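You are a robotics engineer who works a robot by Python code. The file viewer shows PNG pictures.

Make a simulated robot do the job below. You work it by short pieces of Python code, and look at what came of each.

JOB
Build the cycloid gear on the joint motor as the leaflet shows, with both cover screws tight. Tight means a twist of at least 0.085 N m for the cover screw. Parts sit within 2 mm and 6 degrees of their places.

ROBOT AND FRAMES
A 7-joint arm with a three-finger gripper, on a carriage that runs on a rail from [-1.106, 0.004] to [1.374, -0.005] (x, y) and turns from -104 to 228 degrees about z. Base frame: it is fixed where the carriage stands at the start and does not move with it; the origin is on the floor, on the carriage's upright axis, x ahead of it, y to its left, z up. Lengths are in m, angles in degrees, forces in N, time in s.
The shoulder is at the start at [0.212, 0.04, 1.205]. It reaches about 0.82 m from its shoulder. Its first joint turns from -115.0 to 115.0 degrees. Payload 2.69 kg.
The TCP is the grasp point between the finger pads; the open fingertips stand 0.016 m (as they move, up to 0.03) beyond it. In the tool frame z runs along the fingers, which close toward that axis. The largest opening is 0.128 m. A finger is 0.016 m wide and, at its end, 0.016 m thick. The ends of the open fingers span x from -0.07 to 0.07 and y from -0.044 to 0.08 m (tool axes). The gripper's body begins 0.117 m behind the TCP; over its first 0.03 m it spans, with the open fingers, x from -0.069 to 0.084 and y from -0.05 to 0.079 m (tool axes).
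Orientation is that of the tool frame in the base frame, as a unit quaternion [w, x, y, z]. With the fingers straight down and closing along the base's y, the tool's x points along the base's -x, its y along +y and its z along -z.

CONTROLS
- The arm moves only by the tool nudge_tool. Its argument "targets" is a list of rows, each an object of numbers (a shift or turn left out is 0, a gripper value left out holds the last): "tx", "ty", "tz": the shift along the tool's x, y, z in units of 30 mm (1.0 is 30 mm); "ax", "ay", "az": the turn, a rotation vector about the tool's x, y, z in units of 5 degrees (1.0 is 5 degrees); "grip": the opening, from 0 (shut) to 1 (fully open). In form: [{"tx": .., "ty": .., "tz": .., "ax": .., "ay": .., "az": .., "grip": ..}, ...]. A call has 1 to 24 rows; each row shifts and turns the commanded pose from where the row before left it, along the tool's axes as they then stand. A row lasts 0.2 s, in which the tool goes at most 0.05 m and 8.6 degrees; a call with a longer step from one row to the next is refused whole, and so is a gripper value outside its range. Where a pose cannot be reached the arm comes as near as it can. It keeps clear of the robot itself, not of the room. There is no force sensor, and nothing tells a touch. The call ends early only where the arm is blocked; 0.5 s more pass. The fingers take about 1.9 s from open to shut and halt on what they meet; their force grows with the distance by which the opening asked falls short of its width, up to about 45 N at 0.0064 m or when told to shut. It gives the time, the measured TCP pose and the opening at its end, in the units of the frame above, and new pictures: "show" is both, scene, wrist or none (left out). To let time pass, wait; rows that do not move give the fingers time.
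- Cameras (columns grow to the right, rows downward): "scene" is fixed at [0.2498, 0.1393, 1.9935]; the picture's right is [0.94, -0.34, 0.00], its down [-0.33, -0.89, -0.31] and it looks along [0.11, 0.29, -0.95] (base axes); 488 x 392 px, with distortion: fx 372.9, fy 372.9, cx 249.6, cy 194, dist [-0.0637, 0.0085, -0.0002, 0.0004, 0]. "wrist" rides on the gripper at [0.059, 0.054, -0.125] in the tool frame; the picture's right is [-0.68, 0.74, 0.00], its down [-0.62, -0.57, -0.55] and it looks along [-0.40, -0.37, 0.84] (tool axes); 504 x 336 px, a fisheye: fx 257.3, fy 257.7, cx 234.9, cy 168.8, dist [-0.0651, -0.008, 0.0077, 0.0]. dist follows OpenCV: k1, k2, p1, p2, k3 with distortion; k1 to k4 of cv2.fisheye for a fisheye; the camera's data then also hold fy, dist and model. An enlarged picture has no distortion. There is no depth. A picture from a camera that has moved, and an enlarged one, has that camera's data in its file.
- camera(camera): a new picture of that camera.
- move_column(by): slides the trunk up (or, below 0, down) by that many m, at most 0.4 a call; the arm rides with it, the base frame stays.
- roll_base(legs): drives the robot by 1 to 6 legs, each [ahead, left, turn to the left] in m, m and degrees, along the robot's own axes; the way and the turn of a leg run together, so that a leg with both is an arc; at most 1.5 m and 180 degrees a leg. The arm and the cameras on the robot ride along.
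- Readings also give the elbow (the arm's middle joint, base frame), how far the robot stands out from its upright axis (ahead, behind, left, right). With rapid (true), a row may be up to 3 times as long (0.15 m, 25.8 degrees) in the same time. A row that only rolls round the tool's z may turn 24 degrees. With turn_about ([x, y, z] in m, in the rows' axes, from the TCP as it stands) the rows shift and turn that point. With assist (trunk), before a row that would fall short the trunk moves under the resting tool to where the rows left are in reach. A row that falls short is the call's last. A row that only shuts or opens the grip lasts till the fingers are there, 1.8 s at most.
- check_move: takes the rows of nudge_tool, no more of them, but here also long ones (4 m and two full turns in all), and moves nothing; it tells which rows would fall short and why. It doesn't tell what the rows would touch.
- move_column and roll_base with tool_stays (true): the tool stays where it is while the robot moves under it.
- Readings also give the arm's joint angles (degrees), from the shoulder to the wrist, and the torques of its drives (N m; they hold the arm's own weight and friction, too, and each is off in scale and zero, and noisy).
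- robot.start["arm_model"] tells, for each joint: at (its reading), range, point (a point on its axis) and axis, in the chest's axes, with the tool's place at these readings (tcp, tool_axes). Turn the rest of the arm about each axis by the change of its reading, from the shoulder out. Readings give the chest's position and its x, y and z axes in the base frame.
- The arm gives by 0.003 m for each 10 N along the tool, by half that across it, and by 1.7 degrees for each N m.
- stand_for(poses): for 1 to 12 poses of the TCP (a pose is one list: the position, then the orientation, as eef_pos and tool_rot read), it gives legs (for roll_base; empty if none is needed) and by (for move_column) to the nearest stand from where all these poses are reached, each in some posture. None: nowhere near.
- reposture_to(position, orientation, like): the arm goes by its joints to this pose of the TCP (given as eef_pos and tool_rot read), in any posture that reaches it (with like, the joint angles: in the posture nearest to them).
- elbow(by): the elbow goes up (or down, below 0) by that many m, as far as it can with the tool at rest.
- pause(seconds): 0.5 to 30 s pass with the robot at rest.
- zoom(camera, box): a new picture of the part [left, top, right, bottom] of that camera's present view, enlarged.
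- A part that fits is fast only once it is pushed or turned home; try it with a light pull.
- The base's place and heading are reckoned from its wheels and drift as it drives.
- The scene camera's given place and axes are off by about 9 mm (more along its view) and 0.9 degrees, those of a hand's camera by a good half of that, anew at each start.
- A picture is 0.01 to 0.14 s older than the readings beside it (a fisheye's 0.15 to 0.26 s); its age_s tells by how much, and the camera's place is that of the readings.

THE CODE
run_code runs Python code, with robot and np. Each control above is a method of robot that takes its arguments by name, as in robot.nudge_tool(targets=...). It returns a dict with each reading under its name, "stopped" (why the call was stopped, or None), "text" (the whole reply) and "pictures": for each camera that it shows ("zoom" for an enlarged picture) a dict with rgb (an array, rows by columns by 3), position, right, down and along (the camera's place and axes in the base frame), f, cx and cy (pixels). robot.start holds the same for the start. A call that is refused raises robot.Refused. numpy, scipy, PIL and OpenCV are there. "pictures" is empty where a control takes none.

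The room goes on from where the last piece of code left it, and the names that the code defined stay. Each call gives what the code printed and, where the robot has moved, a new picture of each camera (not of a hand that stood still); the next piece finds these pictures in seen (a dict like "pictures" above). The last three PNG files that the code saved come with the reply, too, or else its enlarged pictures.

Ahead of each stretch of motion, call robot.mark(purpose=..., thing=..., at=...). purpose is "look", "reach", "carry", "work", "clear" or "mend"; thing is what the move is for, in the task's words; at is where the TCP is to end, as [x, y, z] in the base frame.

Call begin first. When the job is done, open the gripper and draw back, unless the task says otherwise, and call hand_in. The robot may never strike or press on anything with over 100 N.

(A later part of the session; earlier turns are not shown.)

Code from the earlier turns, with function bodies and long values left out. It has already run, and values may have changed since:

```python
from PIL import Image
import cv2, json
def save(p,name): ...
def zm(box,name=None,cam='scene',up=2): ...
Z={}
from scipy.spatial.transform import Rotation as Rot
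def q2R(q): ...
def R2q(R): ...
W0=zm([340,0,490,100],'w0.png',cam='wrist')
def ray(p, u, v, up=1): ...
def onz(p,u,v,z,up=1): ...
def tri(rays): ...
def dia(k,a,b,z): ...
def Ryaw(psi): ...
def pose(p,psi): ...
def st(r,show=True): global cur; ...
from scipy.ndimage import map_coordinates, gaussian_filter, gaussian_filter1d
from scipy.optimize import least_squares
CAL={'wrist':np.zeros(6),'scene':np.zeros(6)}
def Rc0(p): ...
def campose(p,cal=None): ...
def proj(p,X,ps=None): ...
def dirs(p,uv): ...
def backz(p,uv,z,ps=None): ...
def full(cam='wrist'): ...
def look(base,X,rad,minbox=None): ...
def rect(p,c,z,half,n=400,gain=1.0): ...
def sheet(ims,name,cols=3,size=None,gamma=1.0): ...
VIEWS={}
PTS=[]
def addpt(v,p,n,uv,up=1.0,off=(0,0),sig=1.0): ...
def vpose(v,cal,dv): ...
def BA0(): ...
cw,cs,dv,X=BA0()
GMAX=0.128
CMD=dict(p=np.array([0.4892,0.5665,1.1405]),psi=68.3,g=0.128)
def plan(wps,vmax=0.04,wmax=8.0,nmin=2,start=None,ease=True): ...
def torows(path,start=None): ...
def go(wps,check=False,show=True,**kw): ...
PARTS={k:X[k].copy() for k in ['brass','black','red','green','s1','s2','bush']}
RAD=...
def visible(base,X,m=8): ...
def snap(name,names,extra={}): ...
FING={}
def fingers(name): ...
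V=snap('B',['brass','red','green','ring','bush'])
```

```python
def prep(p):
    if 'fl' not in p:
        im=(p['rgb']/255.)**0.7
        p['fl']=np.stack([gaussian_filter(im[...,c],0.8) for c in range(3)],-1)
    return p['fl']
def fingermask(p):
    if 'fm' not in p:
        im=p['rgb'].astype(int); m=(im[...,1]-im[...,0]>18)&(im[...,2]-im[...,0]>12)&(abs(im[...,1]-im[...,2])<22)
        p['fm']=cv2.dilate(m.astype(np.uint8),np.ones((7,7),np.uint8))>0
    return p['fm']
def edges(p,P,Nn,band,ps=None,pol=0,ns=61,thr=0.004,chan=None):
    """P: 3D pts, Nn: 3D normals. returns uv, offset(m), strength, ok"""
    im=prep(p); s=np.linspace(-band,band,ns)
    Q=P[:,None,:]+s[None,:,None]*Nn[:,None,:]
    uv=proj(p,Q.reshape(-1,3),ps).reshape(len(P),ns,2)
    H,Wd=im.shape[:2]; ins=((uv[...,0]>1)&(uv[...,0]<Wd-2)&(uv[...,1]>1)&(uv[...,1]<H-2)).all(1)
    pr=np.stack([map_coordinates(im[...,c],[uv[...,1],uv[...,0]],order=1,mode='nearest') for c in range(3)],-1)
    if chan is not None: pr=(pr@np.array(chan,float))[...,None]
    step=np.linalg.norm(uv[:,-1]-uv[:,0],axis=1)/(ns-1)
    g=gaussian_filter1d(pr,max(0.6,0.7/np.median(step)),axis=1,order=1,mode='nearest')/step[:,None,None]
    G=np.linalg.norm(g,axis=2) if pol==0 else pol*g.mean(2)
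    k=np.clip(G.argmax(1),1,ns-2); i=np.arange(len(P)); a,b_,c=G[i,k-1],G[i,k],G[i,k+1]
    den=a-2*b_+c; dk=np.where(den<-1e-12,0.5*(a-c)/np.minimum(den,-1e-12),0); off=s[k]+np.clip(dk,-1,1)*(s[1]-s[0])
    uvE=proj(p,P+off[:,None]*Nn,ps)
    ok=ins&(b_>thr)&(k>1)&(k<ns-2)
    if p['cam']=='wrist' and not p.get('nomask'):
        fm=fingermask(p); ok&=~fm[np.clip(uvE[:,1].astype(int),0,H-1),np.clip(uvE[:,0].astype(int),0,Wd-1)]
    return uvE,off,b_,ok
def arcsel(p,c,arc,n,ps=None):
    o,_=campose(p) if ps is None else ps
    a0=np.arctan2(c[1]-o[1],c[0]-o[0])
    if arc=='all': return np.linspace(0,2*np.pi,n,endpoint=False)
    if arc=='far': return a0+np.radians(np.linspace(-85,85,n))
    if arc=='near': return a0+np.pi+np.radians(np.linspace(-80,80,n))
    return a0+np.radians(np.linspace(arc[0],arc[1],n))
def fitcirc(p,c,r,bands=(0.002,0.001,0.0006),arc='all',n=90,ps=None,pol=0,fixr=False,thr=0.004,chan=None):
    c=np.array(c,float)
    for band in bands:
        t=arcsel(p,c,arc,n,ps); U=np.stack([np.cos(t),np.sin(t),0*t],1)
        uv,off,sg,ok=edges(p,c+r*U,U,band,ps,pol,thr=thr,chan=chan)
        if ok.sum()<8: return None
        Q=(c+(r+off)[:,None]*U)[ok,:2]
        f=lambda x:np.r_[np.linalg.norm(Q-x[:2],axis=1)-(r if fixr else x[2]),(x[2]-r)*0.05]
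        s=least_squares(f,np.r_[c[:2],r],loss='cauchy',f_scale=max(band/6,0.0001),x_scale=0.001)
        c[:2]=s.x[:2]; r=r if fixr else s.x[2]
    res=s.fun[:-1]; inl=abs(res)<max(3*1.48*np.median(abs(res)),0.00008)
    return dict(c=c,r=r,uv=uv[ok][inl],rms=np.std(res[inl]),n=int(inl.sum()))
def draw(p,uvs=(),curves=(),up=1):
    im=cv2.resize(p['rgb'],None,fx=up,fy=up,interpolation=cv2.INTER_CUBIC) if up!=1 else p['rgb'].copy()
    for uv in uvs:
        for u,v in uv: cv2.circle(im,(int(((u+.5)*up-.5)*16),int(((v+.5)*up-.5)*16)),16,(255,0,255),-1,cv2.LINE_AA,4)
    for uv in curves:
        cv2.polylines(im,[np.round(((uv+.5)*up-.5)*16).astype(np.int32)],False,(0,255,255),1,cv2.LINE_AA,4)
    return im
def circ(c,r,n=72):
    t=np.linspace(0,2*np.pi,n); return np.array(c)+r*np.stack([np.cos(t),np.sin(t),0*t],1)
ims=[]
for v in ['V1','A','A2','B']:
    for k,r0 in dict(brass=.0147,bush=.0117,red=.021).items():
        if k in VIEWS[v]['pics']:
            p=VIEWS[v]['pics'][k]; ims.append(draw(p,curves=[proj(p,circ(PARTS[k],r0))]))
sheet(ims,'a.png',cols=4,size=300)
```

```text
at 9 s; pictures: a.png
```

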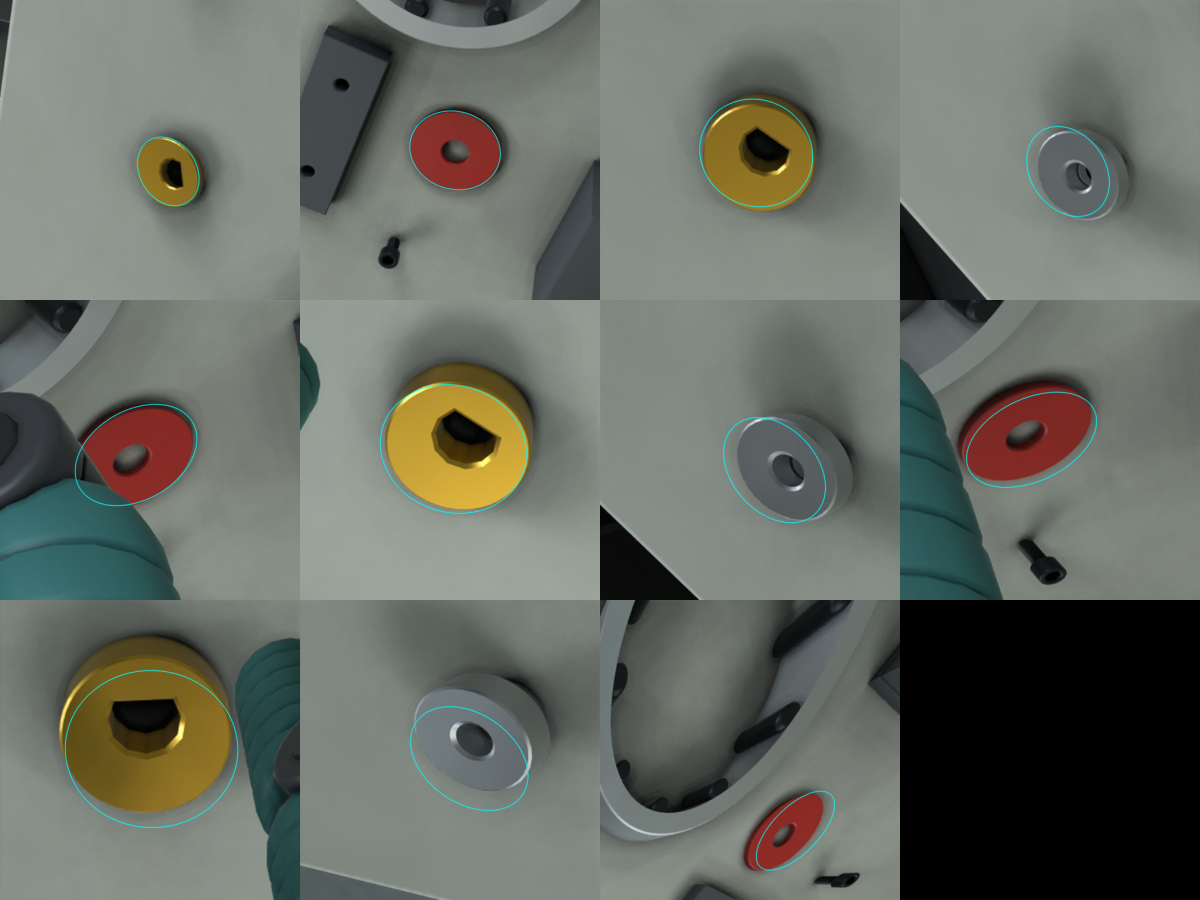

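```python
u=300/504
for v,k,uv,off in [('A','brass',(759,157),(600,0)),('A','bush',(1077,176),(900,0)),('A','red',(131,459),(0,300)),('A2','brass',(458,446),(300,300)),('A2','bush',(788,470),(600,300)),('A2','red',(1024,435),(900,300)),('B','brass',(146,735),(0,600)),('B','bush',(472,740),(300,600)),('B','red',(784,834),(600,600))]:
    addpt(v,VIEWS[v]['pics'][k],k,uv,u,off,sig=3)
addpt('A',VIEWS['A']['pics']['green'],'green',(716,160),u,(600,0),sig=2)
cw,cs,dv,X=BA0()
CAL['wrist']=cw.copy(); CAL['scene']=cs.copy()
DV=dict(dv); DV['S']=np.zeros(6)
def VP(v): return vpose(v,CAL[VIEWS[v]['cam']],DV.get(v,np.zeros(6)))
# circle model: name -> [x,y,ztop,r], plus bottom z
OBJ={k:dict(c=X[k][:2].copy(),zt=X[k][2],r=r0,zb=X[k][2]-h) for k,r0,h in [('brass',.0145,.009),('black',.0145,.009),('red',.0208,.003),('bush',.0113,.008),('green',.0086,.018)]}
OBJ['ring']=dict(c=backz(Z['ring'],(615/2,461/2),X['red'][2]+0.023)[0][:2],zt=X['red'][2]+0.023,r=.060,zb=X['red'][2]-0.003)
VIEWS['W0']['pics']={k:W0 for k in ['brass','bush','red','ring']}
ims=[]
for v in ['S','V1','A','A2','B']:
    for k in ['brass','bush','ring','green']:
        if k in VIEWS[v]['pics']:
            p=VIEWS[v]['pics'][k]; o=OBJ[k]; ims.append(draw(p,curves=[proj(p,circ([*o['c'],z],o['r']),VP(v)) for z in (o['zt'],o['zb'])]))
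sheet(ims,'a.png',cols=5,size=260)
```

```text
cost 13.458702453383918 cw [ 0.0012 -0.0004  0.0001  0.0053  0.0056 -0.0016] cs [-0.0053  0.0107 -0.0048 -0.0122  0.0031  0.0015]
black [0.4563 0.5718 0.8103]
brass [0.5129 0.3997 0.8102]
bush [0.4038 0.3797 0.8194]
green [0.5102 0.6862 0.8159]
h1 [0.671  0.5141 0.8105]
h2 [0.7207 0.5136 0.8105]
kb1 [0.6641 0.6947 0.8472]
kb2 [0.6638 0.6349 0.8503]
kb3 [0.7304 0.6323 0.8523]
plate [0.4105 0.4428 0.8065]
red [0.6849 0.5726 0.8037]
s1 [0.7476 0.5641 0.8174]
s2 [0.8721 0.5308 0.8172]
[-0.2 -0.1 -0.1  0.7  0.1  0.1  0.  -0.1 -0.1 -0.1 -0.   0.2  0.3 -0.7 -0.3  0.3 -0.2 -0.3  0.2 -0.  -0.5  0.3  0.4 -0.2 -0.1 -0.6 -0.4  0.1 -0.1
  0.1  0.2  0.  -0.5  0.8 -0.   0.2 -0.   0.   2.7  0.4  0.2 -0.1  0.3 -0.1 -0.3 -0.5 -0.2  0.7  0.1  0.5 -0.2 -0.3 -0.   0.2  0.1 -0.7 -0.5 -0.
  0.9 -0.6  0.   0.  -0.1  0.1  0.  -0.4  0.1 -0.5 -0.1 -0.1 -0.1 -0.4  0.1  0.4 -0.1  0.   0.4  0.7  0.5 -0.4 -0.  -0.2]
at 9 s; pictures: a.png
```

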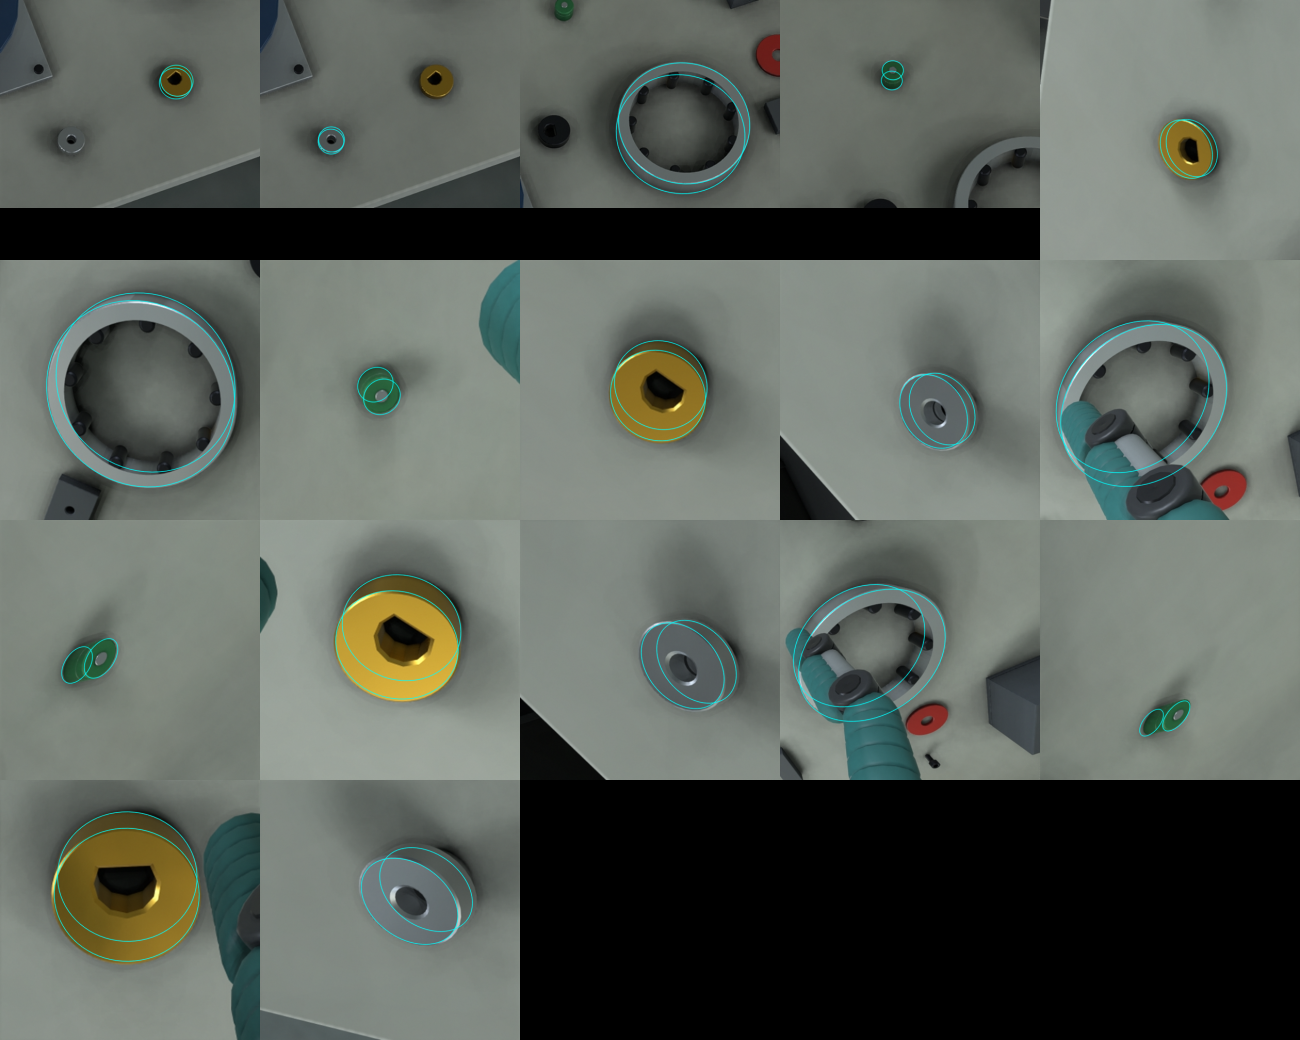

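```python
EOBS={}
def collect(v,k,bands=(0.0012,0.0006),parts=(('zt','far'),('zb','near'))):
    p=VIEWS[v]['pics'][k]; o=OBJ[k]; ps=VP(v); out=[]
    for w,arc in parts:
        f=fitcirc(p,[*o['c'],o[w]],o['r'],bands,arc,n=40,ps=ps,fixr=True)
        if f is not None and f['n']>=12: EOBS[(v,k,w)]=(p,f['uv']); out.append(f['uv'])
        else: EOBS.pop((v,k,w),None)
    return out
def BA(verbose=True,extra=None,usepts=('h1','h2','s1','s2','plate')):
    ks=sorted({k for v,k,w in EOBS}); vs=sorted({v for v,k,w in EOBS if v!='S'})
    pn=list(usepts); PT=[q for q in PTS if q[2] in pn]
    x0=np.concatenate([CAL['wrist'],CAL['scene']]+[DV.get(v,np.zeros(6)) for v in vs]+[np.r_[OBJ[k]['c'],OBJ[k]['zt'],OBJ[k]['zb'],OBJ[k]['r']] for k in ks]+[X[n] for n in pn])
    n1=12+6*len(vs); n2=n1+5*len(ks)
    def un(x): return x[:6],x[6:12],dict(zip(vs,x[12:n1].reshape(-1,6))),dict(zip(ks,x[n1:n2].reshape(-1,5))),dict(zip(pn,x[n2:].reshape(-1,3)))
    def f(x,sep=False):
        cw,cs,dv,O,XX=un(x); ps={v:vpose(v,cw,dv[v]) for v in vs}; ps['S']=vpose('S',cs,np.zeros(6)); r=[];d={}
        for (v,k,w),(p,uv) in EOBS.items():
            o=O[k]; z=o[2] if w=='zt' else o[3]; Q=backz(p,uv,z,ps[v])
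            e=np.linalg.norm(Q[:,:2]-o[:2],axis=1)-o[4]; dist=np.linalg.norm(Q[0]-ps[v][0]); d[(v,k,w)]=e
            r.append(e/(0.0002+dist*0.0004))
        if sep: return d
        r+=[(proj(q[1],XX[q[2]],ps[q[0]])[0]-q[3])/q[4] for q in PT]
        r+=[cw[:3]/0.003,cw[3:]/0.006,cs[:3]/0.007,cs[3:]/0.01]
        for v in vs: r+=[dv[v][:3]/(0.002 if v=='W0' else 0.0006),dv[v][3:]/(0.004 if v=='W0' else 0.002)]
        on=[k for k in ks if k in ('brass','black','red','ring','green')]
        r.append([(O[k][3]-O[on[0]][3])/0.0004 for k in on[1:]])
        r.append([(O[k][2]-O[k][3]-(OBJ[k]['zt']-OBJ[k]['zb']))/0.01 for k in ks])
        return np.concatenate(r)
    s=least_squares(f,x0,loss='soft_l1',x_scale=0.001)
    cw,cs,dv,O,XX=un(s.x); CAL['wrist']=cw.copy();CAL['scene']=cs.copy(); DV.update(dv); X.update(XX)
    for k in ks: OBJ[k].update(c=O[k][:2].copy(),zt=O[k][2],zb=O[k][3],r=O[k][4])
    if verbose:
        sd=np.sqrt(np.diag(np.linalg.inv(s.jac.T@s.jac)))
        print('cost',round(s.cost,1),'cw',cw,'sd',sd[:6],'\ncs',cs)
        for k in ks: print(k,O[k])
        for v in vs: print(v,np.round(dv[v]*1000,1))
        print({'/'.join(k):round(1000*float(np.sqrt(np.mean(e**2))),2) for k,e in f(s.x,True).items()})
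for it in range(2):
    for v in ['S','W0','V1','A','A2','B']:
        for k in ['brass','black','red','ring','green','bush']:
            if k in VIEWS[v]['pics']:
                if k=='bush': collect(v,k,parts=(('zt','far'),('zb','near')) if v in('A','A2','B') else (('zt','far'),))
                elif k=='ring' and v in('A','A2'): collect(v,k,parts=(('zb','near'),)) if 0 else None
                else: collect(v,k)
    BA(it==1)
```

```text
cost 90.2 cw [ 0.0007 -0.0004  0.0002  0.0051  0.0052 -0.0004] sd [0.0009 0.0018 0.0025 0.0019 0.0033 0.0039] 
cs [-0.0051  0.0066 -0.0047 -0.0157  0.003   0.0025]
black [0.4563 0.5715 0.81   0.8006 0.0146]
brass [0.5124 0.3991 0.8109 0.8013 0.0147]
bush [0.4035 0.3793 0.8199 0.8097 0.0116]
green [0.5094 0.6847 0.816  0.8013 0.0088]
red [0.6843 0.5718 0.804  0.8006 0.0212]
ring [0.5673 0.5323 0.826  0.8004 0.06  ]
A [-0.2  0.4  0.4  0.6  7.4  1.1]
A2 [-0.9  0.4 -0.3 -1.7 -1.2 -2.1]
B [ 0.2 -0.6  0.4  0.  -3.   5.9]
V1 [ 0.5 -0.1 -0.9  0.2  0.6 -1.2]
W0 [ 1.4 -0.6  0.7 -1.6  2.5 -0.6]
{'S/brass/zt': 0.2, 'S/brass/zb': 0.11, 'S/black/zt': 0.13, 'S/black/zb': 0.26, 'S/red/zt': 0.03, 'S/red/zb': 0.22, 'S/ring/zt': 0.15, 'S/ring/zb': 0.28, 'S/green/zt': 0.1, 'S/green/zb': 0.09, 'S/bush/zt': 0.3, 'W0/brass/zt': 0.07, 'W0/brass/zb': 0.04, 'W0/red/zt': 0.09, 'W0/red/zb': 0.11, 'W0/ring/zt': 0.06, 'W0/ring/zb': 0.2, 'W0/bush/zt': 0.14, 'V1/brass/zt': 0.09, 'V1/brass/zb': 0.17, 'V1/black/zt': 0.14, 'V1/black/zb': 0.17, 'V1/red/zt': 0.09, 'V1/red/zb': 0.15, 'V1/ring/zt': 0.13, 'V1/ring/zb': 0.17, 'V1/green/zt': 0.05, 'V1/green/zb': 0.12, 'A/brass/zt': 0.07, 'A/brass/zb': 0.06, 'A/red/zt': 0.03, 'A/red/zb': 0.1, 'A/green/zt': 0.04, 'A/green/zb': 0.05, 'A/bush/zt': 0.15, 'A/bush/zb': 0.12, 'A2/brass/zt': 0.05, 'A2/brass/zb': 0.09, 'A2/red/zt':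 0.04, 'A2/red/zb': 0.18, 'A2/green/zt': 0.07, 'A2/green/zb': 0.04, 'A2/bush/zt': 0.11, 'A2/bush/zb': 0.1, 'B/brass/zt': 0.1, 'B/brass/zb': 0.1, 'B/red/zt': 0.06, 'B/red/zb': 0.07, 'B/bush/zt': 0.11, 'B/bush/zb': 0.07}
at 9 s; pictures: none, as the robot has not moved
```

```python
Rs=[];ts=[]
for v in ['W0','V1','A','A2','B']:
    V=VIEWS[v]; Rt=q2R(V['read']['tool_rot']); Rs.append(Rt.T@Rc0(V['base'])); ts.append(Rt.T@(V['base']['position']-np.array(V['read']['eef_pos'])))
Rm=Rot.from_matrix(Rs).mean().as_matrix()
for v,Rr,t in zip(['W0','V1','A','A2','B'],Rs,ts):
    Rt=q2R(VIEWS[v]['read']['tool_rot'])
    print(v,t,np.round(1000*Rt@Rot.from_matrix(Rr@Rm.T).as_rotvec(),1))
print(Rm,np.mean(ts,0))
p=FING['B']['pics']
sheet([cv2.resize(q['rgb'],None,fx=1.3,fy=1.3,interpolation=cv2.INTER_CUBIC) for q in (p[1],p[2])],'a.png',cols=2)
```

```text
W0 [ 0.0586  0.0561 -0.1227] [-0.1  3.1 -0.7]
V1 [ 0.0586  0.0551 -0.1237] [ 0.3  0.  -1. ]
A [ 0.0582  0.0539 -0.1254] [ 0.1 -0.5 -0.4]
A2 [ 0.0589  0.0555 -0.1249] [-0.3 -0.4  0.7]
B [ 0.0595  0.0534 -0.1237] [-0.7 -1.8  1.3]
[[-0.676  -0.6167 -0.4034]
 [ 0.7369 -0.5653 -0.3707]
 [ 0.0005 -0.5479  0.8366]] [ 0.0588  0.0548 -0.1241]
at 9 s; pictures: a.png
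```

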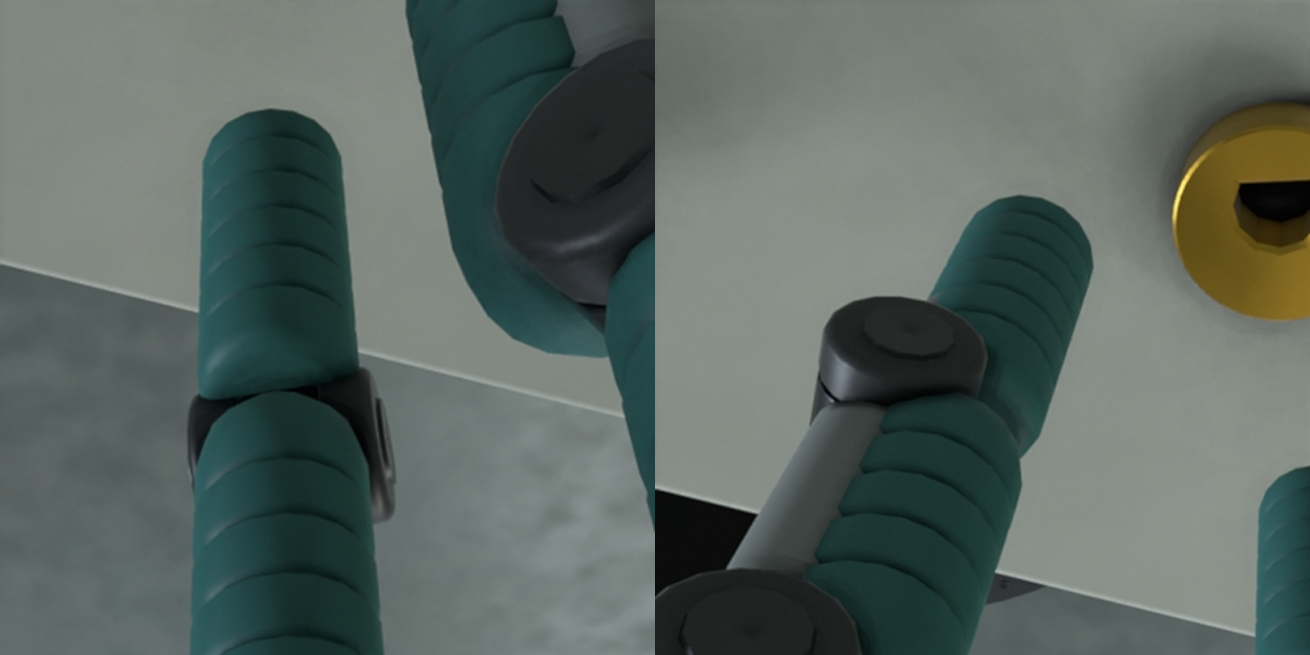

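```python
TC0=np.array([0.0588,0.0545,-0.1245]); RC0=Rm.copy()
def cam_in_tool():
    d=CAL['wrist']; return TC0+RC0@d[:3], RC0@Rot.from_rotvec(d[3:]).as_matrix()
FL=np.diag([-1.,1,-1])
def cam_in_up():   # frame 'U': tool frame flipped so that z is up (equals base axes at yaw 0), origin at TCP
    o,R=cam_in_tool(); return FL@o,FL@R
TEAL=[-1.0,0.6,0.4]
def fing_edges(p,cx,cy,zt,rf,band):
    ps=cam_in_up(); a0=np.arctan2(cy-ps[0][1],cx-ps[0][0]); p['nomask']=True
    t=a0+np.pi+np.radians(np.linspace(-70,70,25)); U=np.stack([np.cos(t),np.sin(t),0*t],1)
    uv,off,sg,ok=edges(p,np.array([cx,cy,zt])+rf*U,U,band,ps,pol=-1,chan=TEAL,thr=0.003); out=[('end',uv[ok])]
    for sgn in (1,-1):
        n=np.array([-np.sin(a0),np.cos(a0),0])*sgn; zz=np.linspace(0.003,0.014,12)
        P=np.array([cx,cy,zt])+rf*n+zz[:,None]*[0,0,1]
        uv,off,sg,ok=edges(p,P,np.tile(n,(12,1)),band,ps,pol=-1,chan=TEAL,thr=0.003); out.append(('side',uv[ok]))
    return out
def fcent(x0,y0,rho,i):
    a=np.radians([90,-30,210][i]); return x0+rho*np.cos(a),y0+rho*np.sin(a)
prm=dict(x0=0,y0=0,rf=0.008,dr=0.008,open=-0.016,A=-0.026,B=-0.03)
for band in (0.004,0.002,0.001):
    E={(k,i):fing_edges(FING[k]['pics'][i],*fcent(prm['x0'],prm['y0'],FING[k]['gap']/2+prm['dr'],i),prm[k],prm['rf'],band) for k in FING for i in range(3)}
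    ps=cam_in_up(); ks=list(prm)
    def f(x):
        q=dict(zip(ks,x)); r=[]
        for (k,i),es in E.items():
            p=FING[k]['pics'][i]; c=np.array(fcent(q['x0'],q['y0'],FING[k]['gap']/2+q['dr'],i))
            for typ,uv in es:
                if len(uv)==0: continue
                if typ=='end': r.append(np.linalg.norm(backz(p,uv,q[k],ps)[:,:2]-c,axis=1)-q['rf'])
                else:
                    d=(dirs(p,uv)@ps[1].T)[:,:2]; d/=np.linalg.norm(d,axis=1)[:,None]; w=c-ps[0][:2]
                    r.append(abs(d[:,0]*w[1]-d[:,1]*w[0])-q['rf'])
        return np.concatenate(r)
    s=least_squares(f,list(prm.values()),loss='cauchy',f_scale=0.0002,x_scale=0.001); prm=dict(zip(ks,s.x))
    print({k:round(1000*v,2) for k,v in prm.items()},np.median(abs(s.fun))*1000)
ims=[]
for k in FING:
    for i in range(3):
        p=FING[k]['pics'][i]; c=fcent(prm['x0'],prm['y0'],FING[k]['gap']/2+prm['dr'],i)
        ims.append(draw(p,[e[1] for e in E[(k,i)]],[proj(p,circ([*c,prm[k]],prm['rf']),ps)]))
sheet(ims[:3]+ims[6:],'a.png',cols=3,size=400)
```

```text
{'x0': np.float64(-0.56), 'y0': np.float64(-3.22), 'rf': np.float64(7.76), 'dr': np.float64(7.82), 'open': np.float64(-11.29), 'A': np.float64(-23.87), 'B': np.float64(-26.68)} 0.11069323426899769
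{'x0': np.float64(-0.76), 'y0': np.float64(-3.08), 'rf': np.float64(7.75), 'dr': np.float64(7.69), 'open': np.float64(-12.79), 'A': np.float64(-23.39), 'B': np.float64(-26.19)} 0.09413257843686289
{'x0': np.float64(-0.71), 'y0': np.float64(-3.14), 'rf': np.float64(7.75), 'dr': np.float64(7.74), 'open': np.float64(-13.07), 'A': np.float64(-23.54), 'B': np.float64(-26.37)} 0.10079412381931632
at 9 s; pictures: a.png
```

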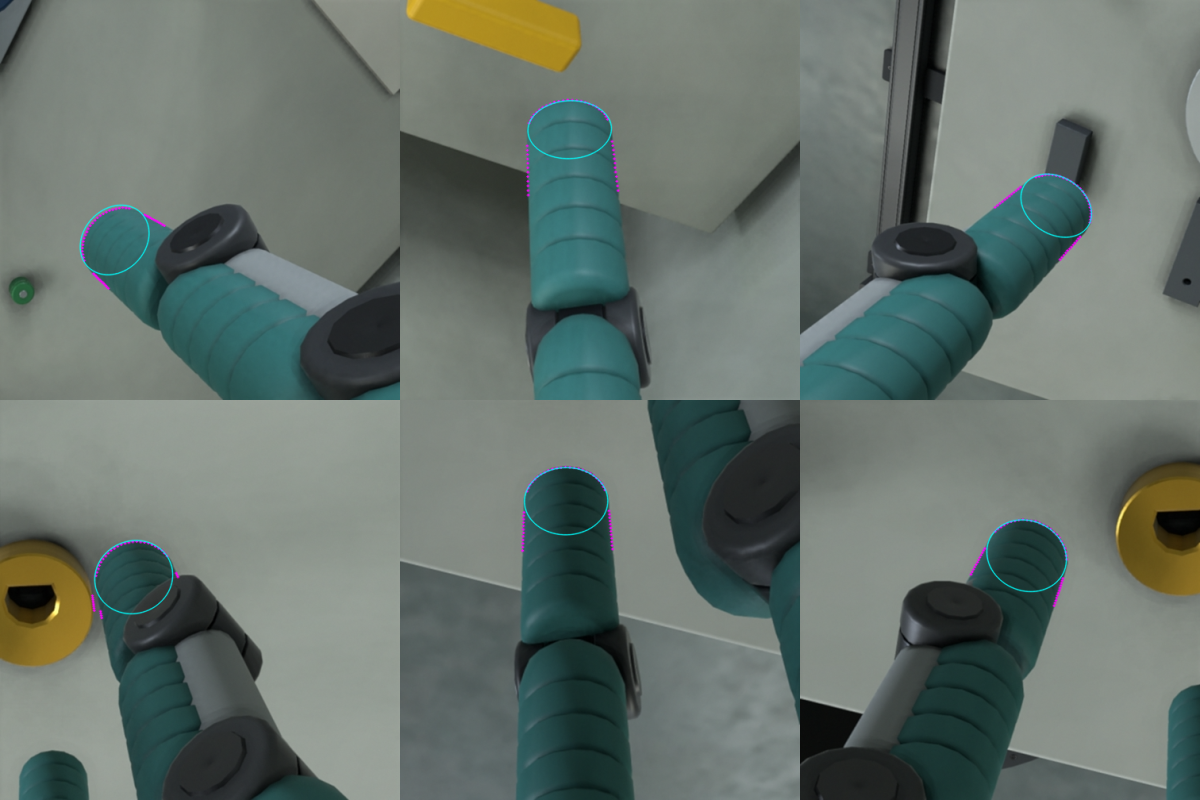

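```python
FE=E; FP={k:prm[k] for k in ('rf','dr','open','A','B')}
def fres(cw,q):
    o=FL@(TC0+RC0@cw[:3]); R=FL@RC0@Rot.from_rotvec(cw[3:]).as_matrix(); ps=(o,R); r=[]
    for (k,i),es in FE.items():
        p=FING[k]['pics'][i]; c=np.array(fcent(0,0,FING[k]['gap']/2+q['dr'],i))
        for typ,uv in es:
            if len(uv)==0: continue
            uv=uv[::2]
            if typ=='end': r.append(np.linalg.norm(backz(p,uv,q[k],ps)[:,:2]-c,axis=1)-q['rf'])
            else:
                d=(dirs(p,uv)@ps[1].T)[:,:2]; d/=np.linalg.norm(d,axis=1)[:,None]; w=c-ps[0][:2]
                r.append(abs(d[:,0]*w[1]-d[:,1]*w[0])-q['rf'])
    return np.concatenate(r)
def BA(verbose=True,usepts=('h1','h2','s1','s2','plate'),fing=True,srot=0.002):
    ks=sorted({k for v,k,w in EOBS}); vs=sorted({v for v,k,w in EOBS if v!='S'})
    pn=list(usepts); PT=[q for q in PTS if q[2] in pn]; fk=list(FP)
    x0=np.concatenate([CAL['wrist'],CAL['scene']]+[DV.get(v,np.zeros(6)) for v in vs]+[np.r_[OBJ[k]['c'],OBJ[k]['zt'],OBJ[k]['zb'],OBJ[k]['r']] for k in ks]+[X[n] for n in pn]+[list(FP.values())])
    n1=12+6*len(vs); n2=n1+5*len(ks); n3=n2+3*len(pn)
    def un(x): return x[:6],x[6:12],dict(zip(vs,x[12:n1].reshape(-1,6))),dict(zip(ks,x[n1:n2].reshape(-1,5))),dict(zip(pn,x[n2:n3].reshape(-1,3))),dict(zip(fk,x[n3:]))
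    def f(x,sep=False):
        cw,cs,dv,O,XX,q=un(x); ps={v:vpose(v,cw,dv[v]) for v in vs}; ps['S']=vpose('S',cs,np.zeros(6)); r=[];d={}
        for (v,k,w),(p,uv) in EOBS.items():
            o=O[k]; z=o[2] if w=='zt' else o[3]; Q=backz(p,uv,z,ps[v])
            e=np.linalg.norm(Q[:,:2]-o[:2],axis=1)-o[4]; dist=np.linalg.norm(Q[0]-ps[v][0]); d[(v,k,w)]=e
            r.append(e/(0.0003+dist*0.0006))
        if sep: return d
        r+=[(proj(q_[1],XX[q_[2]],ps[q_[0]])[0]-q_[3])/q_[4] for q_ in PT if q_[0] in ps]
        r+=[cw[:3]/0.003,cw[3:]/0.006,cs[:3]/0.007,cs[3:]/0.01]
        for v in vs: r+=[dv[v][:3]/(0.002 if v=='W0' else 0.0006),dv[v][3:]/(0.004 if v=='W0' else srot)]
        on=[k for k in ks if k in ('brass','black','red','ring','green')]
        r.append([(O[k][3]-O[on[0]][3])/0.0004 for k in on[1:]])
        r.append([(O[k][2]-O[k][3]-(OBJ[k]['zt']-OBJ[k]['zb']))/0.01 for k in ks])
        r.append(fres(cw,q)/(0.0005 if fing else 1)); r.append([(q[k]-FP[k])/0.01 for k in fk])
        return np.concatenate(r)
    s=least_squares(f,x0,loss='soft_l1',f_scale=2,x_scale=0.001)
    cw,cs,dv,O,XX,q=un(s.x); CAL['wrist']=cw.copy();CAL['scene']=cs.copy(); DV.update(dv); X.update(XX); FP.update(q)
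    for k in ks: OBJ[k].update(c=O[k][:2].copy(),zt=O[k][2],zb=O[k][3],r=O[k][4])
    if verbose:
        sd=np.sqrt(np.diag(np.linalg.inv(s.jac.T@s.jac)))
        print('cost',round(s.cost,1),'cw',cw,'sd',sd[:6],'\ncs',cs,{k:round(1000*float(v),2) for k,v in q.items()})
        for k in ks: print(k,O[k])
        for v in vs: print(v,np.round(dv[v]*1000,1))
        print({'/'.join(k):round(1000*float(np.sqrt(np.mean(e**2))),2) for k,e in f(s.x,True).items() if np.sqrt(np.mean(e**2))>0.00025})
BA()
print(cam_in_tool()[0])
```

```text
cost 73.8 cw [ 0.0026 -0.0024 -0.0005  0.001   0.0101 -0.0026] sd [0.0003 0.0015 0.0022 0.0016 0.0019 0.001 ] 
cs [-0.0087  0.0062 -0.0065 -0.0146  0.0055 -0.0024] {'rf': 7.77, 'dr': 7.68, 'open': -12.78, 'A': -23.26, 'B': -26.11}
black [0.4566 0.5743 0.8095 0.8    0.0146]
brass [0.5137 0.4018 0.81   0.8002 0.0148]
bush [0.4046 0.3815 0.8186 0.8084 0.0116]
green [0.5095 0.6883 0.815  0.8002 0.0088]
red [0.6857 0.5758 0.8036 0.8001 0.0212]
ring [0.5683 0.5355 0.8254 0.7997 0.0602]
A [-0.1  0.2  0.4  0.6  7.5  0.7]
A2 [-0.3  0.3 -0.5 -1.7 -0.5 -2.5]
B [-0.6 -0.2  0.5  2.7 -2.6  5. ]
V1 [ 1.4 -0.1 -0.5 -0.5 -2.  -0.8]
W0 [ 1.4 -1.4  1.4 -1.   2.5 -2.1]
{'S/black/zb': 0.27, 'S/ring/zb': 0.32, 'S/bush/zt': 0.35}
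[ 0.0587  0.058  -0.1236]
at 9 s; pictures: none, as the robot has not moved
```

```python
r=st(robot.pause(seconds=0.5))
V=snap('B2',['brass','red','bush'])
for k in V['pics']:
    for v in ('B','B2'):
        p=VIEWS[v]['pics'][k]; o=OBJ[k]
        f=fitcirc(p,[*o['c'],o['zt']],o['r'],(0.002,0.001,0.0005),'far',ps=vpose('B',CAL['wrist'],DV['B']),fixr=True); print(k,v,f['c']*1000,p['age_s'])
print(VIEWS['B']['base']['position'],VIEWS['B2']['base']['position'],VIEWS['B']['base']['along'],VIEWS['B2']['base']['along'])
```

```text
t=9.4 p [0.512  0.4003 0.8654] ypr [-29.8    0.05  -0.25] gap 0.0445 stopped None 
   q [-33.3, 50.5, 31.3, 140.3, -2.4, 10.0, 78.5] tau [-0.03, -0.22, -10.48, -2.12, -0.07, -0.04, 0.03] base [0.367, -0.0014, 68.3] chestz 1.144
brass B [513.8142 401.7779 810.0018] 0.233
brass B2 [514.1728 402.8585 810.0018] 0.209
red B [685.5895 575.7833 803.5727] 0.233
red B2 [686.312  578.9422 803.5727] 0.209
bush B [404.4812 381.6321 818.6   ] 0.233
bush B2 [405.4183 382.1765 818.6   ] 0.209
[0.4886 0.4787 0.9885] [0.489  0.4783 0.9887] [ 0.1636 -0.526  -0.8347] [ 0.1647 -0.5258 -0.8345]
at 9 s; pictures: scene, wrist, 094_zoom.png, 095_zoom.png, 096_zoom.png
```

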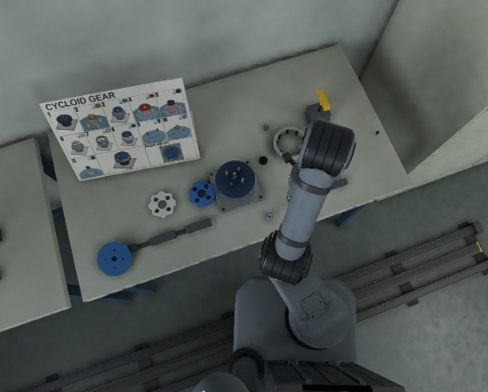

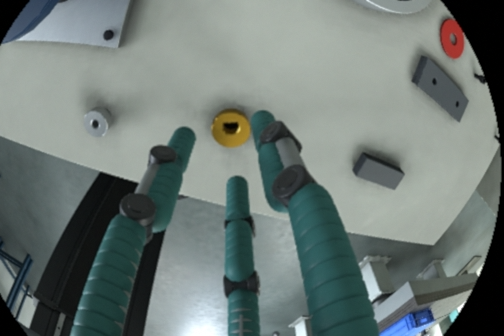

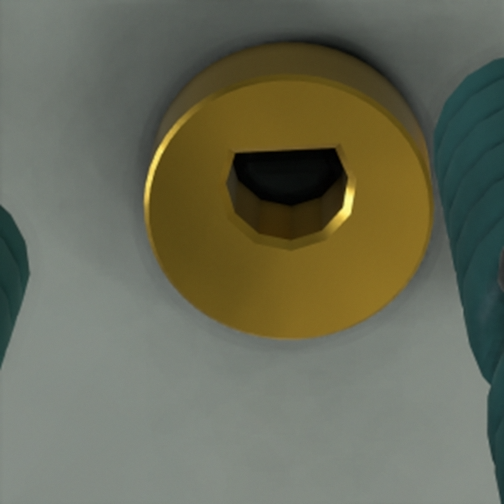

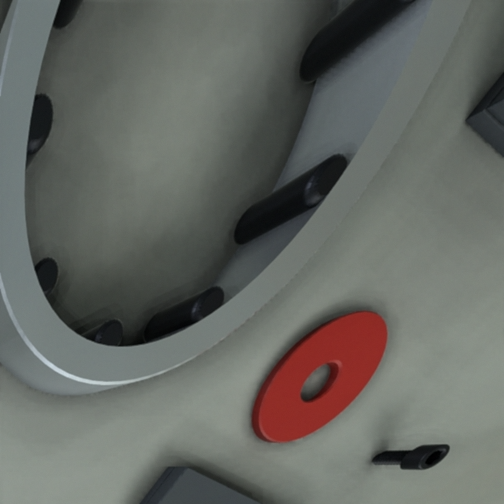

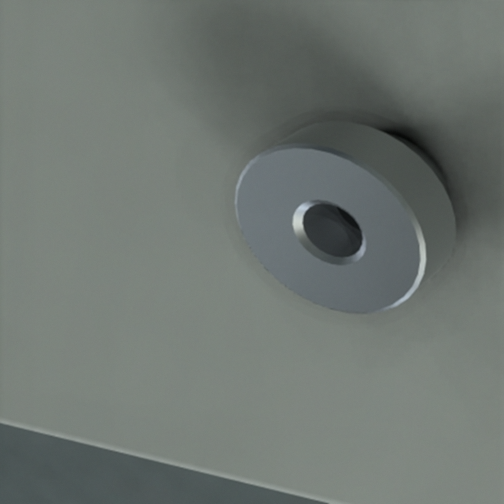

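```python
import inspect
LOOSE={'W0':(0.002,0.004),'A':(0.002,0.008),'B':(0.002,0.008),'V1':(0.0012,0.003),'A2':(0.001,0.002)}
def BA(verbose=True,usepts=('h1','h2','s1','s2','plate'),fing=True):
    ks=sorted({k for v,k,w in EOBS}); vs=sorted({v for v,k,w in EOBS if v!='S'})
    pn=list(usepts); PT=[q for q in PTS if q[2] in pn]; fk=list(FP)
    x0=np.concatenate([CAL['wrist'],CAL['scene']]+[DV.get(v,np.zeros(6)) for v in vs]+[np.r_[OBJ[k]['c'],OBJ[k]['zt'],OBJ[k]['zb'],OBJ[k]['r']] for k in ks]+[X[n] for n in pn]+[list(FP.values())])
    n1=12+6*len(vs); n2=n1+5*len(ks); n3=n2+3*len(pn)
    def un(x): return x[:6],x[6:12],dict(zip(vs,x[12:n1].reshape(-1,6))),dict(zip(ks,x[n1:n2].reshape(-1,5))),dict(zip(pn,x[n2:n3].reshape(-1,3))),dict(zip(fk,x[n3:]))
    def f(x,sep=False):
        cw,cs,dv,O,XX,q=un(x); ps={v:vpose(v,cw,dv[v]) for v in vs}; ps['S']=vpose('S',cs,np.zeros(6)); r=[];d={}
        for (v,k,w),(p,uv) in EOBS.items():
            o=O[k]; z=o[2] if w=='zt' else o[3]; Q=backz(p,uv,z,ps[v])
            e=np.linalg.norm(Q[:,:2]-o[:2],axis=1)-o[4]; dist=np.linalg.norm(Q[0]-ps[v][0]); d[(v,k,w)]=e
            r.append(e/(0.0003+dist*0.0006))
        if sep: return d
        r+=[(proj(q_[1],XX[q_[2]],ps[q_[0]])[0]-q_[3])/q_[4] for q_ in PT if q_[0] in ps]
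        r+=[cw[:3]/0.003,cw[3:]/0.006,cs[:3]/0.007,cs[3:]/0.01]
        for v in vs: a,b_=LOOSE.get(v,(0.0007,0.0015)); r+=[dv[v][:3]/a,dv[v][3:]/b_]
        on=[k for k in ks if k in ('brass','black','red','ring','green','blue','white')]
        r.append([(O[k][3]-O[on[0]][3])/0.0004 for k in on[1:]])
        r.append([(O[k][2]-O[k][3]-(OBJ[k]['zt']-OBJ[k]['zb']))/0.01 for k in ks])
        r.append(fres(cw,q)/(0.0005 if fing else 1)); r.append([(q[k]-FP[k])/0.01 for k in fk])
        return np.concatenate(r)
    s=least_squares(f,x0,loss='soft_l1',f_scale=2,x_scale=0.001)
    cw,cs,dv,O,XX,q=un(s.x); CAL['wrist']=cw.copy();CAL['scene']=cs.copy(); DV.update(dv); X.update(XX); FP.update(q)
    for k in ks: OBJ[k].update(c=O[k][:2].copy(),zt=O[k][2],zb=O[k][3],r=O[k][4])
    if verbose:
        sd=np.sqrt(np.diag(np.linalg.inv(s.jac.T@s.jac)))
        print('cost',round(s.cost,1),'cw',cw,'sd',sd[:6],'\ncs',cs,{k:round(1000*float(v),2) for k,v in q.items()})
        for k in ks: print(k,O[k])
        for v in vs: print(v,np.round(dv[v]*1000,1))
        print({'/'.join(k):round(1000*float(np.sqrt(np.mean(e**2))),2) for k,e in f(s.x,True).items() if np.sqrt(np.mean(e**2))>0.00025})
DV['B2']=np.zeros(6)
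for it in range(2):
    for k in ['brass','bush','red']: collect('B2',k,bands=(0.002,0.001,0.0005))
    BA(it==1)
def rectp(p,c,z,half,ps,n=500,grid=0.005):
    s=np.linspace(-half,half,n); Xg,Yg=np.meshgrid(c[0]+s,c[1]-s)
    uv=proj(p,np.stack([Xg.ravel(),Yg.ravel(),np.full(n*n,z)],1),ps).astype(np.float32)
    im=cv2.remap(p['rgb'],uv[:,0].reshape(n,n),uv[:,1].reshape(n,n),cv2.INTER_CUBIC)
    if grid:
        m=int(half/grid)
        for i in range(-m,m+1):
            for j in range(-m,m+1):
                cv2.circle(im,(int(((i*grid+half)/(2*half)*(n-1))*16),int(((j*grid+half)/(2*half)*(n-1))*16)),32 if i==j==0 else 14,(255,0,255),-1,cv2.LINE_AA,4)
    return im
o=OBJ['brass']
sheet([rectp(VIEWS[v]['pics']['brass'],o['c'],o['zt']+0.0002,0.0125,VP(v),n=500,grid=0.002) for v in ('B2','A2')],'a.png',gamma=0.8)
```

```text
cost 63.7 cw [ 0.0028 -0.0023 -0.001  -0.0006  0.0088 -0.0028] sd [0.0003 0.0015 0.0022 0.0015 0.0019 0.001 ] 
cs [-0.0071  0.0064 -0.0038 -0.0141  0.0045 -0.0045] {'rf': 7.77, 'dr': 7.69, 'open': -12.12, 'A': -22.59, 'B': -25.45}
black [0.4565 0.5742 0.8106 0.8012 0.0146]
brass [0.5138 0.4023 0.8112 0.8015 0.0147]
bush [0.4049 0.3818 0.8195 0.8095 0.0116]
green [0.509  0.6879 0.8161 0.8014 0.0088]
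red [0.6847 0.5761 0.8049 0.8014 0.0212]
ring [0.5679 0.5357 0.8265 0.801  0.06  ]
A [0.2 0.2 0.4 1.7 8.7 3.3]
A2 [-0.2  0.2 -0.4 -0.4  0.   0.1]
B [-1.  -0.5  0.6  5.  -4.1  8.2]
B2 [-0.5  0.   0.3  0.3 -0.  -1.3]
V1 [ 1.9 -0.1 -1.  -0.5  0.5  1.8]
W0 [ 1.9 -0.3  1.   0.6  2.4  1. ]
{'S/black/zb': 0.29, 'S/ring/zb': 0.32, 'S/bush/zt': 0.31}
at 9 s; pictures: a.png
```

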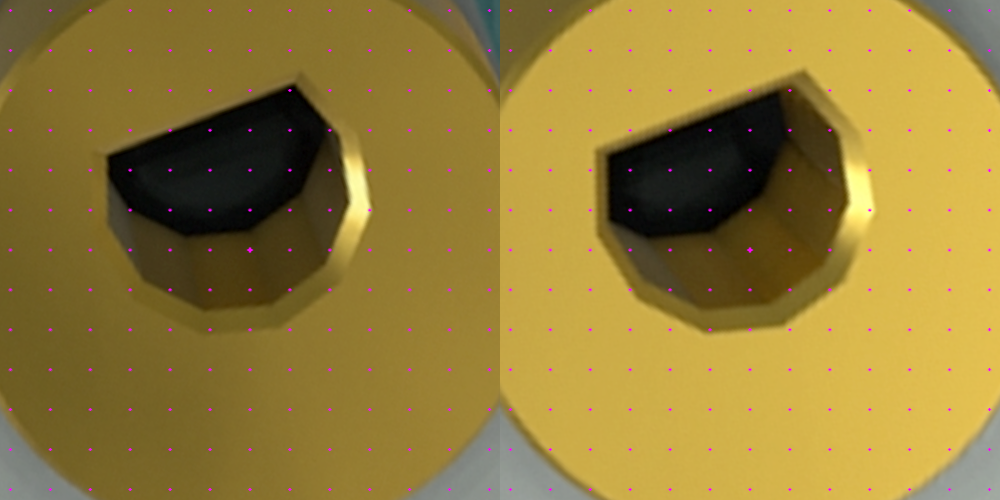

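```python
ps=VP('S'); pm=Z['motor']
def h2(uv): return (np.array(uv,float)+0.5)/2-0.5
cor=backz(pm,h2([(95,294),(672,105),(881,650)]),0.8065,ps); print(cor, np.linalg.norm(cor[0]-cor[1]),np.linalg.norm(cor[2]-cor[1]),np.degrees(np.arctan2(*(cor[1]-cor[0])[1::-1])),np.degrees(np.arctan2(*(cor[1]-cor[2])[1::-1])))
mc=(cor[0]+cor[2])/2; print('centre',mc)
def zof(uv,xy):
    d=(dirs(pm,h2([uv]))@ps[1].T)[0]; t=(xy[:2]-ps[0][:2])@d[:2]/(d[:2]@d[:2]); return ps[0]+t*d
print('flange',zof((475.5,379),mc),'shaft top',zof((468,294),mc),'short mid',zof((471.5,338.5),mc),'tall mid',zof((471,321.5),mc))
zf=zof((475.5,379),mc)[2]; zs=zof((471.5,338.5),mc)[2]
f=fitcirc(pm,[*mc[:2],zf],0.0655,ps=ps,arc='far'); print(f['c'],f['r'])
for uv in [(525,235),(418,442)]:
    c=backz(pm,h2([uv]),zs,ps)[0]; f=fitcirc(pm,c,0.0047,(0.0008,0.0005),'far',ps=ps); print(c-mc,f['r'])
for uv in [(360,271),(582,372)]:
    c=backz(pm,h2([uv]),zof((471,321.5),mc)[2],ps)[0]; print(c-mc)
for fa in range(80,116,5):
    out=[]
    for i in range(3):
        a=np.radians(fa+120*i); c=np.array([0,3])+22.8*np.array([np.cos(a),np.sin(a)])
        out.append([round(float(np.linalg.norm(c-28*np.array([np.cos(b_),np.sin(b_)]))-12.75),1) for b_ in np.radians([45,135,225,315])])
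    print(fa,np.min(out,0))
sheet([rectp(pm,mc,zs,0.04,ps,n=600)],'a.png',gamma=0.7)
```

```text
[[0.2632 0.5945 0.8065]
 [0.4125 0.5935 0.8065]
 [0.4118 0.4448 0.8065]] 0.14923129749905073 0.14870844394987956 -0.360849796487078 89.720467737115
centre [0.3375 0.5196 0.8065]
flange [0.3375 0.5196 0.8727] shaft top [0.3377 0.5196 0.9287] short mid [0.3375 0.5196 0.9001] tall mid [0.3377 0.5196 0.9111]
[0.3376 0.5202 0.8727] 0.06340925368988685
[0.0195 0.0193 0.0936] 0.004533573294977195
[-0.0193 -0.0191  0.0936] 0.0045815750586064
[-0.0191  0.0196  0.1046]
[ 0.0194 -0.0196  0.1046]
80 [ 4.1 11.7  2.3 -4.3]
85 [ 6.   9.8  0.4 -3. ]
90 [ 7.9  7.9 -1.4 -1.4]
95 [ 9.8  6.  -3.   0.4]
100 [11.7  4.1 -4.3  2.3]
105 [10.1  2.1 -5.1  4.3]
110 [ 8.2  0.1 -5.3  6.3]
115 [ 6.3 -1.9 -4.9  8.3]
at 9 s; pictures: a.png
```

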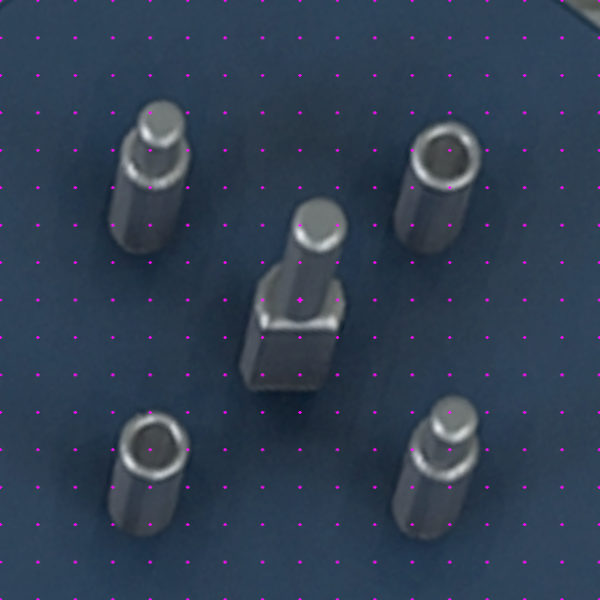

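```python
b=full(); psU=cam_in_up(); b['pose']=psU
tp=[]
for i in range(3):
    c=fcent(0,0,cur['finger_gap']/2+FP['dr'],i); tp.append(look(b,[*c,FP['B']+0.004],0.015,minbox=40))
def sil(p):
    im=prep(p); t=im@np.array(TEAL); return t
def seg_dist(o,d,c,z,R):
    # distance of rays to solid cylinder (radius R, from z upward)
    t=np.linspace(0.12,0.22,400); Q=o+t[None,:,None]*d[:,None,:]
    a=np.maximum(np.linalg.norm(Q[...,:2]-c,axis=2)-R,0); h=np.maximum(z-Q[...,2],0); return np.hypot(a,h).min(1)
ims=[]
for i in (1,2):
    p=tp[i]; c=np.array(fcent(0,0,cur['finger_gap']/2+FP['dr'],i)); a0=np.arctan2(c[1]-psU[0][1],c[0]-psU[0][0]); p['nomask']=True
    t=a0+np.pi+np.radians(np.linspace(-88,88,50)); U=np.stack([np.cos(t),np.sin(t),0*t],1)
    uv,off,sg,ok=edges(p,np.r_[c,FP['B']]+FP['rf']*U,U,0.0015,psU,pol=-1,chan=TEAL); UV=[uv[ok]]
    for sgn in (1,-1):
        n=np.array([-np.sin(a0),np.cos(a0),0])*sgn; zz=np.linspace(0.001,0.012,14)
        uv,off,sg,ok=edges(p,np.r_[c,FP['B']]+FP['rf']*n+zz[:,None]*[0,0,1],np.tile(n,(14,1)),0.0015,psU,pol=-1,chan=TEAL); UV.append(uv[ok])
    UV=np.vstack(UV); d=dirs(p,UV)@psU[1].T; d/=np.linalg.norm(d,axis=1)[:,None]
    for rho in (0.001,0.002,0.003,0.004,0.005,0.006,0.0075):
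        n=np.array([-np.sin(a0),np.cos(a0)])
        s=least_squares(lambda x:seg_dist(psU[0],d,c+x[0]*n,x[1]+rho,x[2]-rho)-rho,[0,FP['B']-0.7*rho,0.0078],x_scale=0.001,diff_step=None)
        print(i,rho,s.x*1000,round(1000*np.std(s.fun),3))
    ims.append(p['rgb'])
sheet(ims,'a.png',gamma=0.6)
```

```text
1 0.001 [  0.0828 -26.1868   7.7977] 0.043
1 0.002 [  0.0827 -26.9021   7.8069] 0.035
1 0.003 [  0.0827 -27.619    7.8171] 0.034
1 0.004 [  0.0826 -28.3321   7.8286] 0.042
1 0.005 [  0.0824 -29.0516   7.839 ] 0.054
1 0.006 [  0.0824 -29.7709   7.8501] 0.068
1 0.0075 [  0.0822 -30.8555   7.8658] 0.092
2 0.001 [ -0.0814 -26.1483   7.8263] 0.095
2 0.002 [ -0.0812 -26.9263   7.8333] 0.093
2 0.003 [ -0.0811 -27.716    7.8387] 0.091
2 0.004 [ -0.081  -28.5089   7.8438] 0.09
2 0.005 [ -0.0809 -29.303    7.8489] 0.089
2 0.006 [ -0.0808 -30.0932   7.8548] 0.09
2 0.0075 [ -0.0807 -31.2816   7.8636] 0.093
at 9 s; pictures: a.png
```

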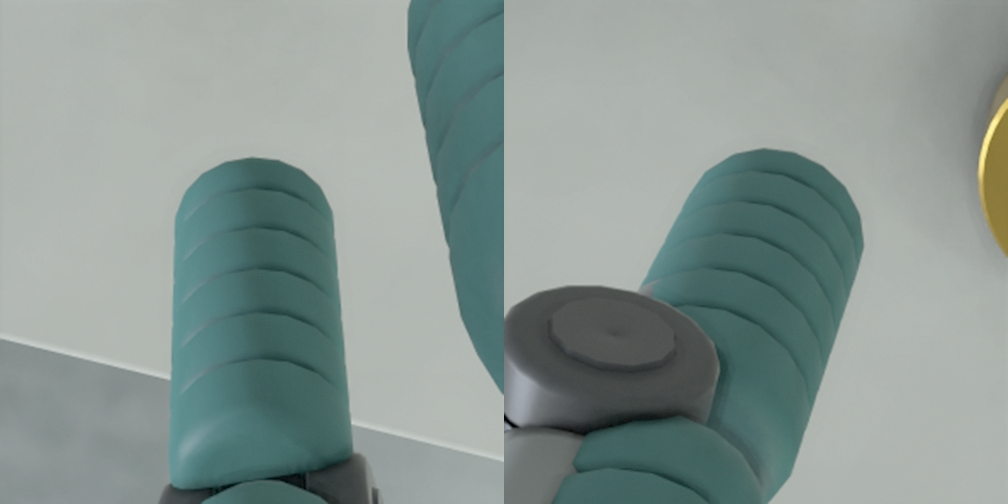

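```python
def tool_from_cam(ps):
    oc,Rc=cam_in_tool(); Rt=ps[1]@Rc.T; return ps[0]-Rt@oc,Rt
def ypr(Rt): return Rot.from_matrix(Rt@FL).as_euler('ZYX',degrees=True)
def tipdepth(g): return -0.046+np.sqrt(0.0714**2-(g/2-0.0224)**2)+0.0022
def go(wps,check=False,show=True,settle=2,**kw):
    path=plan(wps,**kw)
    if settle and not check: path=np.vstack([path]+[path[-1:]]*settle)
    rows=torows(path)
    if check:
        r=robot.check_move(targets=rows[:24]); print(len(rows),r['text']); return r
    for i in range(0,len(rows),24):
        r=robot.nudge_tool(targets=rows[i:i+24]); q=path[min(i+24,len(rows))-1]
        CMD.update(p=q[:3].copy(),psi=float(q[3]),g=float(q[4]))
        st(r,show)
        if show: print('   cmd',CMD['p'],round(CMD['psi'],2),'err mm',np.round(1000*(np.array(r['eef_pos'])-CMD['p']),1),'rows',len(rows))
        if r['stopped'] or 'short' in r['text']: print(r['text']); raise RuntimeError('stopped')
    return r
def grip(g,settle=1):
    r=robot.nudge_tool(targets=[dict(grip=float(np.clip(g/GMAX,0,1)))]+[dict(tx=0.0)]*settle); CMD['g']=g; return st(r)
def blank(): Image.fromarray(np.zeros((8,8,3),np.uint8)).save('a.png')
tp_,Rt=tool_from_cam(VP('B2')); print(tp_,ypr(Rt))
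tgt=np.r_[OBJ['brass']['c'],0.8013+tipdepth(0.03)+0.0038]; print(tgt,tgt-tp_)
robot.mark(purpose='reach',thing='brass cam',at=[float(x) for x in tgt])
go([(CMD['p']+tgt-tp_,None,None)],vmax=0.015,settle=1)
grip(0.026,settle=2)
V=snap('C',['brass','bush','red'])
sheet([V['pics']['brass']['rgb'],V['base']['rgb']],'a.png',gamma=0.8)
```

```text
[0.5122 0.4013 0.8647] [-29.9133  -0.0674  -0.2235]
[0.5138 0.4023 0.8323] [ 0.0016  0.001  -0.0324]
t=10.7 p [0.5145 0.4029 0.8326] ypr [-29.8    0.05  -0.25] gap 0.0445 stopped None 
   q [-40.2, 59.9, 39.0, 135.3, -1.7, 6.7, 76.9] tau [-0.46, -0.34, -11.31, -1.96, 0.04, -0.03, 0.06] base [0.367, -0.0014, 68.3] chestz 1.1406
   cmd [0.5136 0.4    0.8326] -30.0 err mm [0.9 2.9 0. ] rows 5
t=12.1 p [0.5142 0.4031 0.8325] ypr [-29.8    0.05  -0.25] gap 0.0296 stopped None 
   q [-40.2, 59.8, 39.1, 135.3, -1.7, 6.7, 77.0] tau [0.05, -0.15, -11.51, -1.8, -0.02, -0.13, -0.06] base [0.367, -0.0014, 68.3] chestz 1.1406
at 12 s; pictures: scene, wrist, a.png
```

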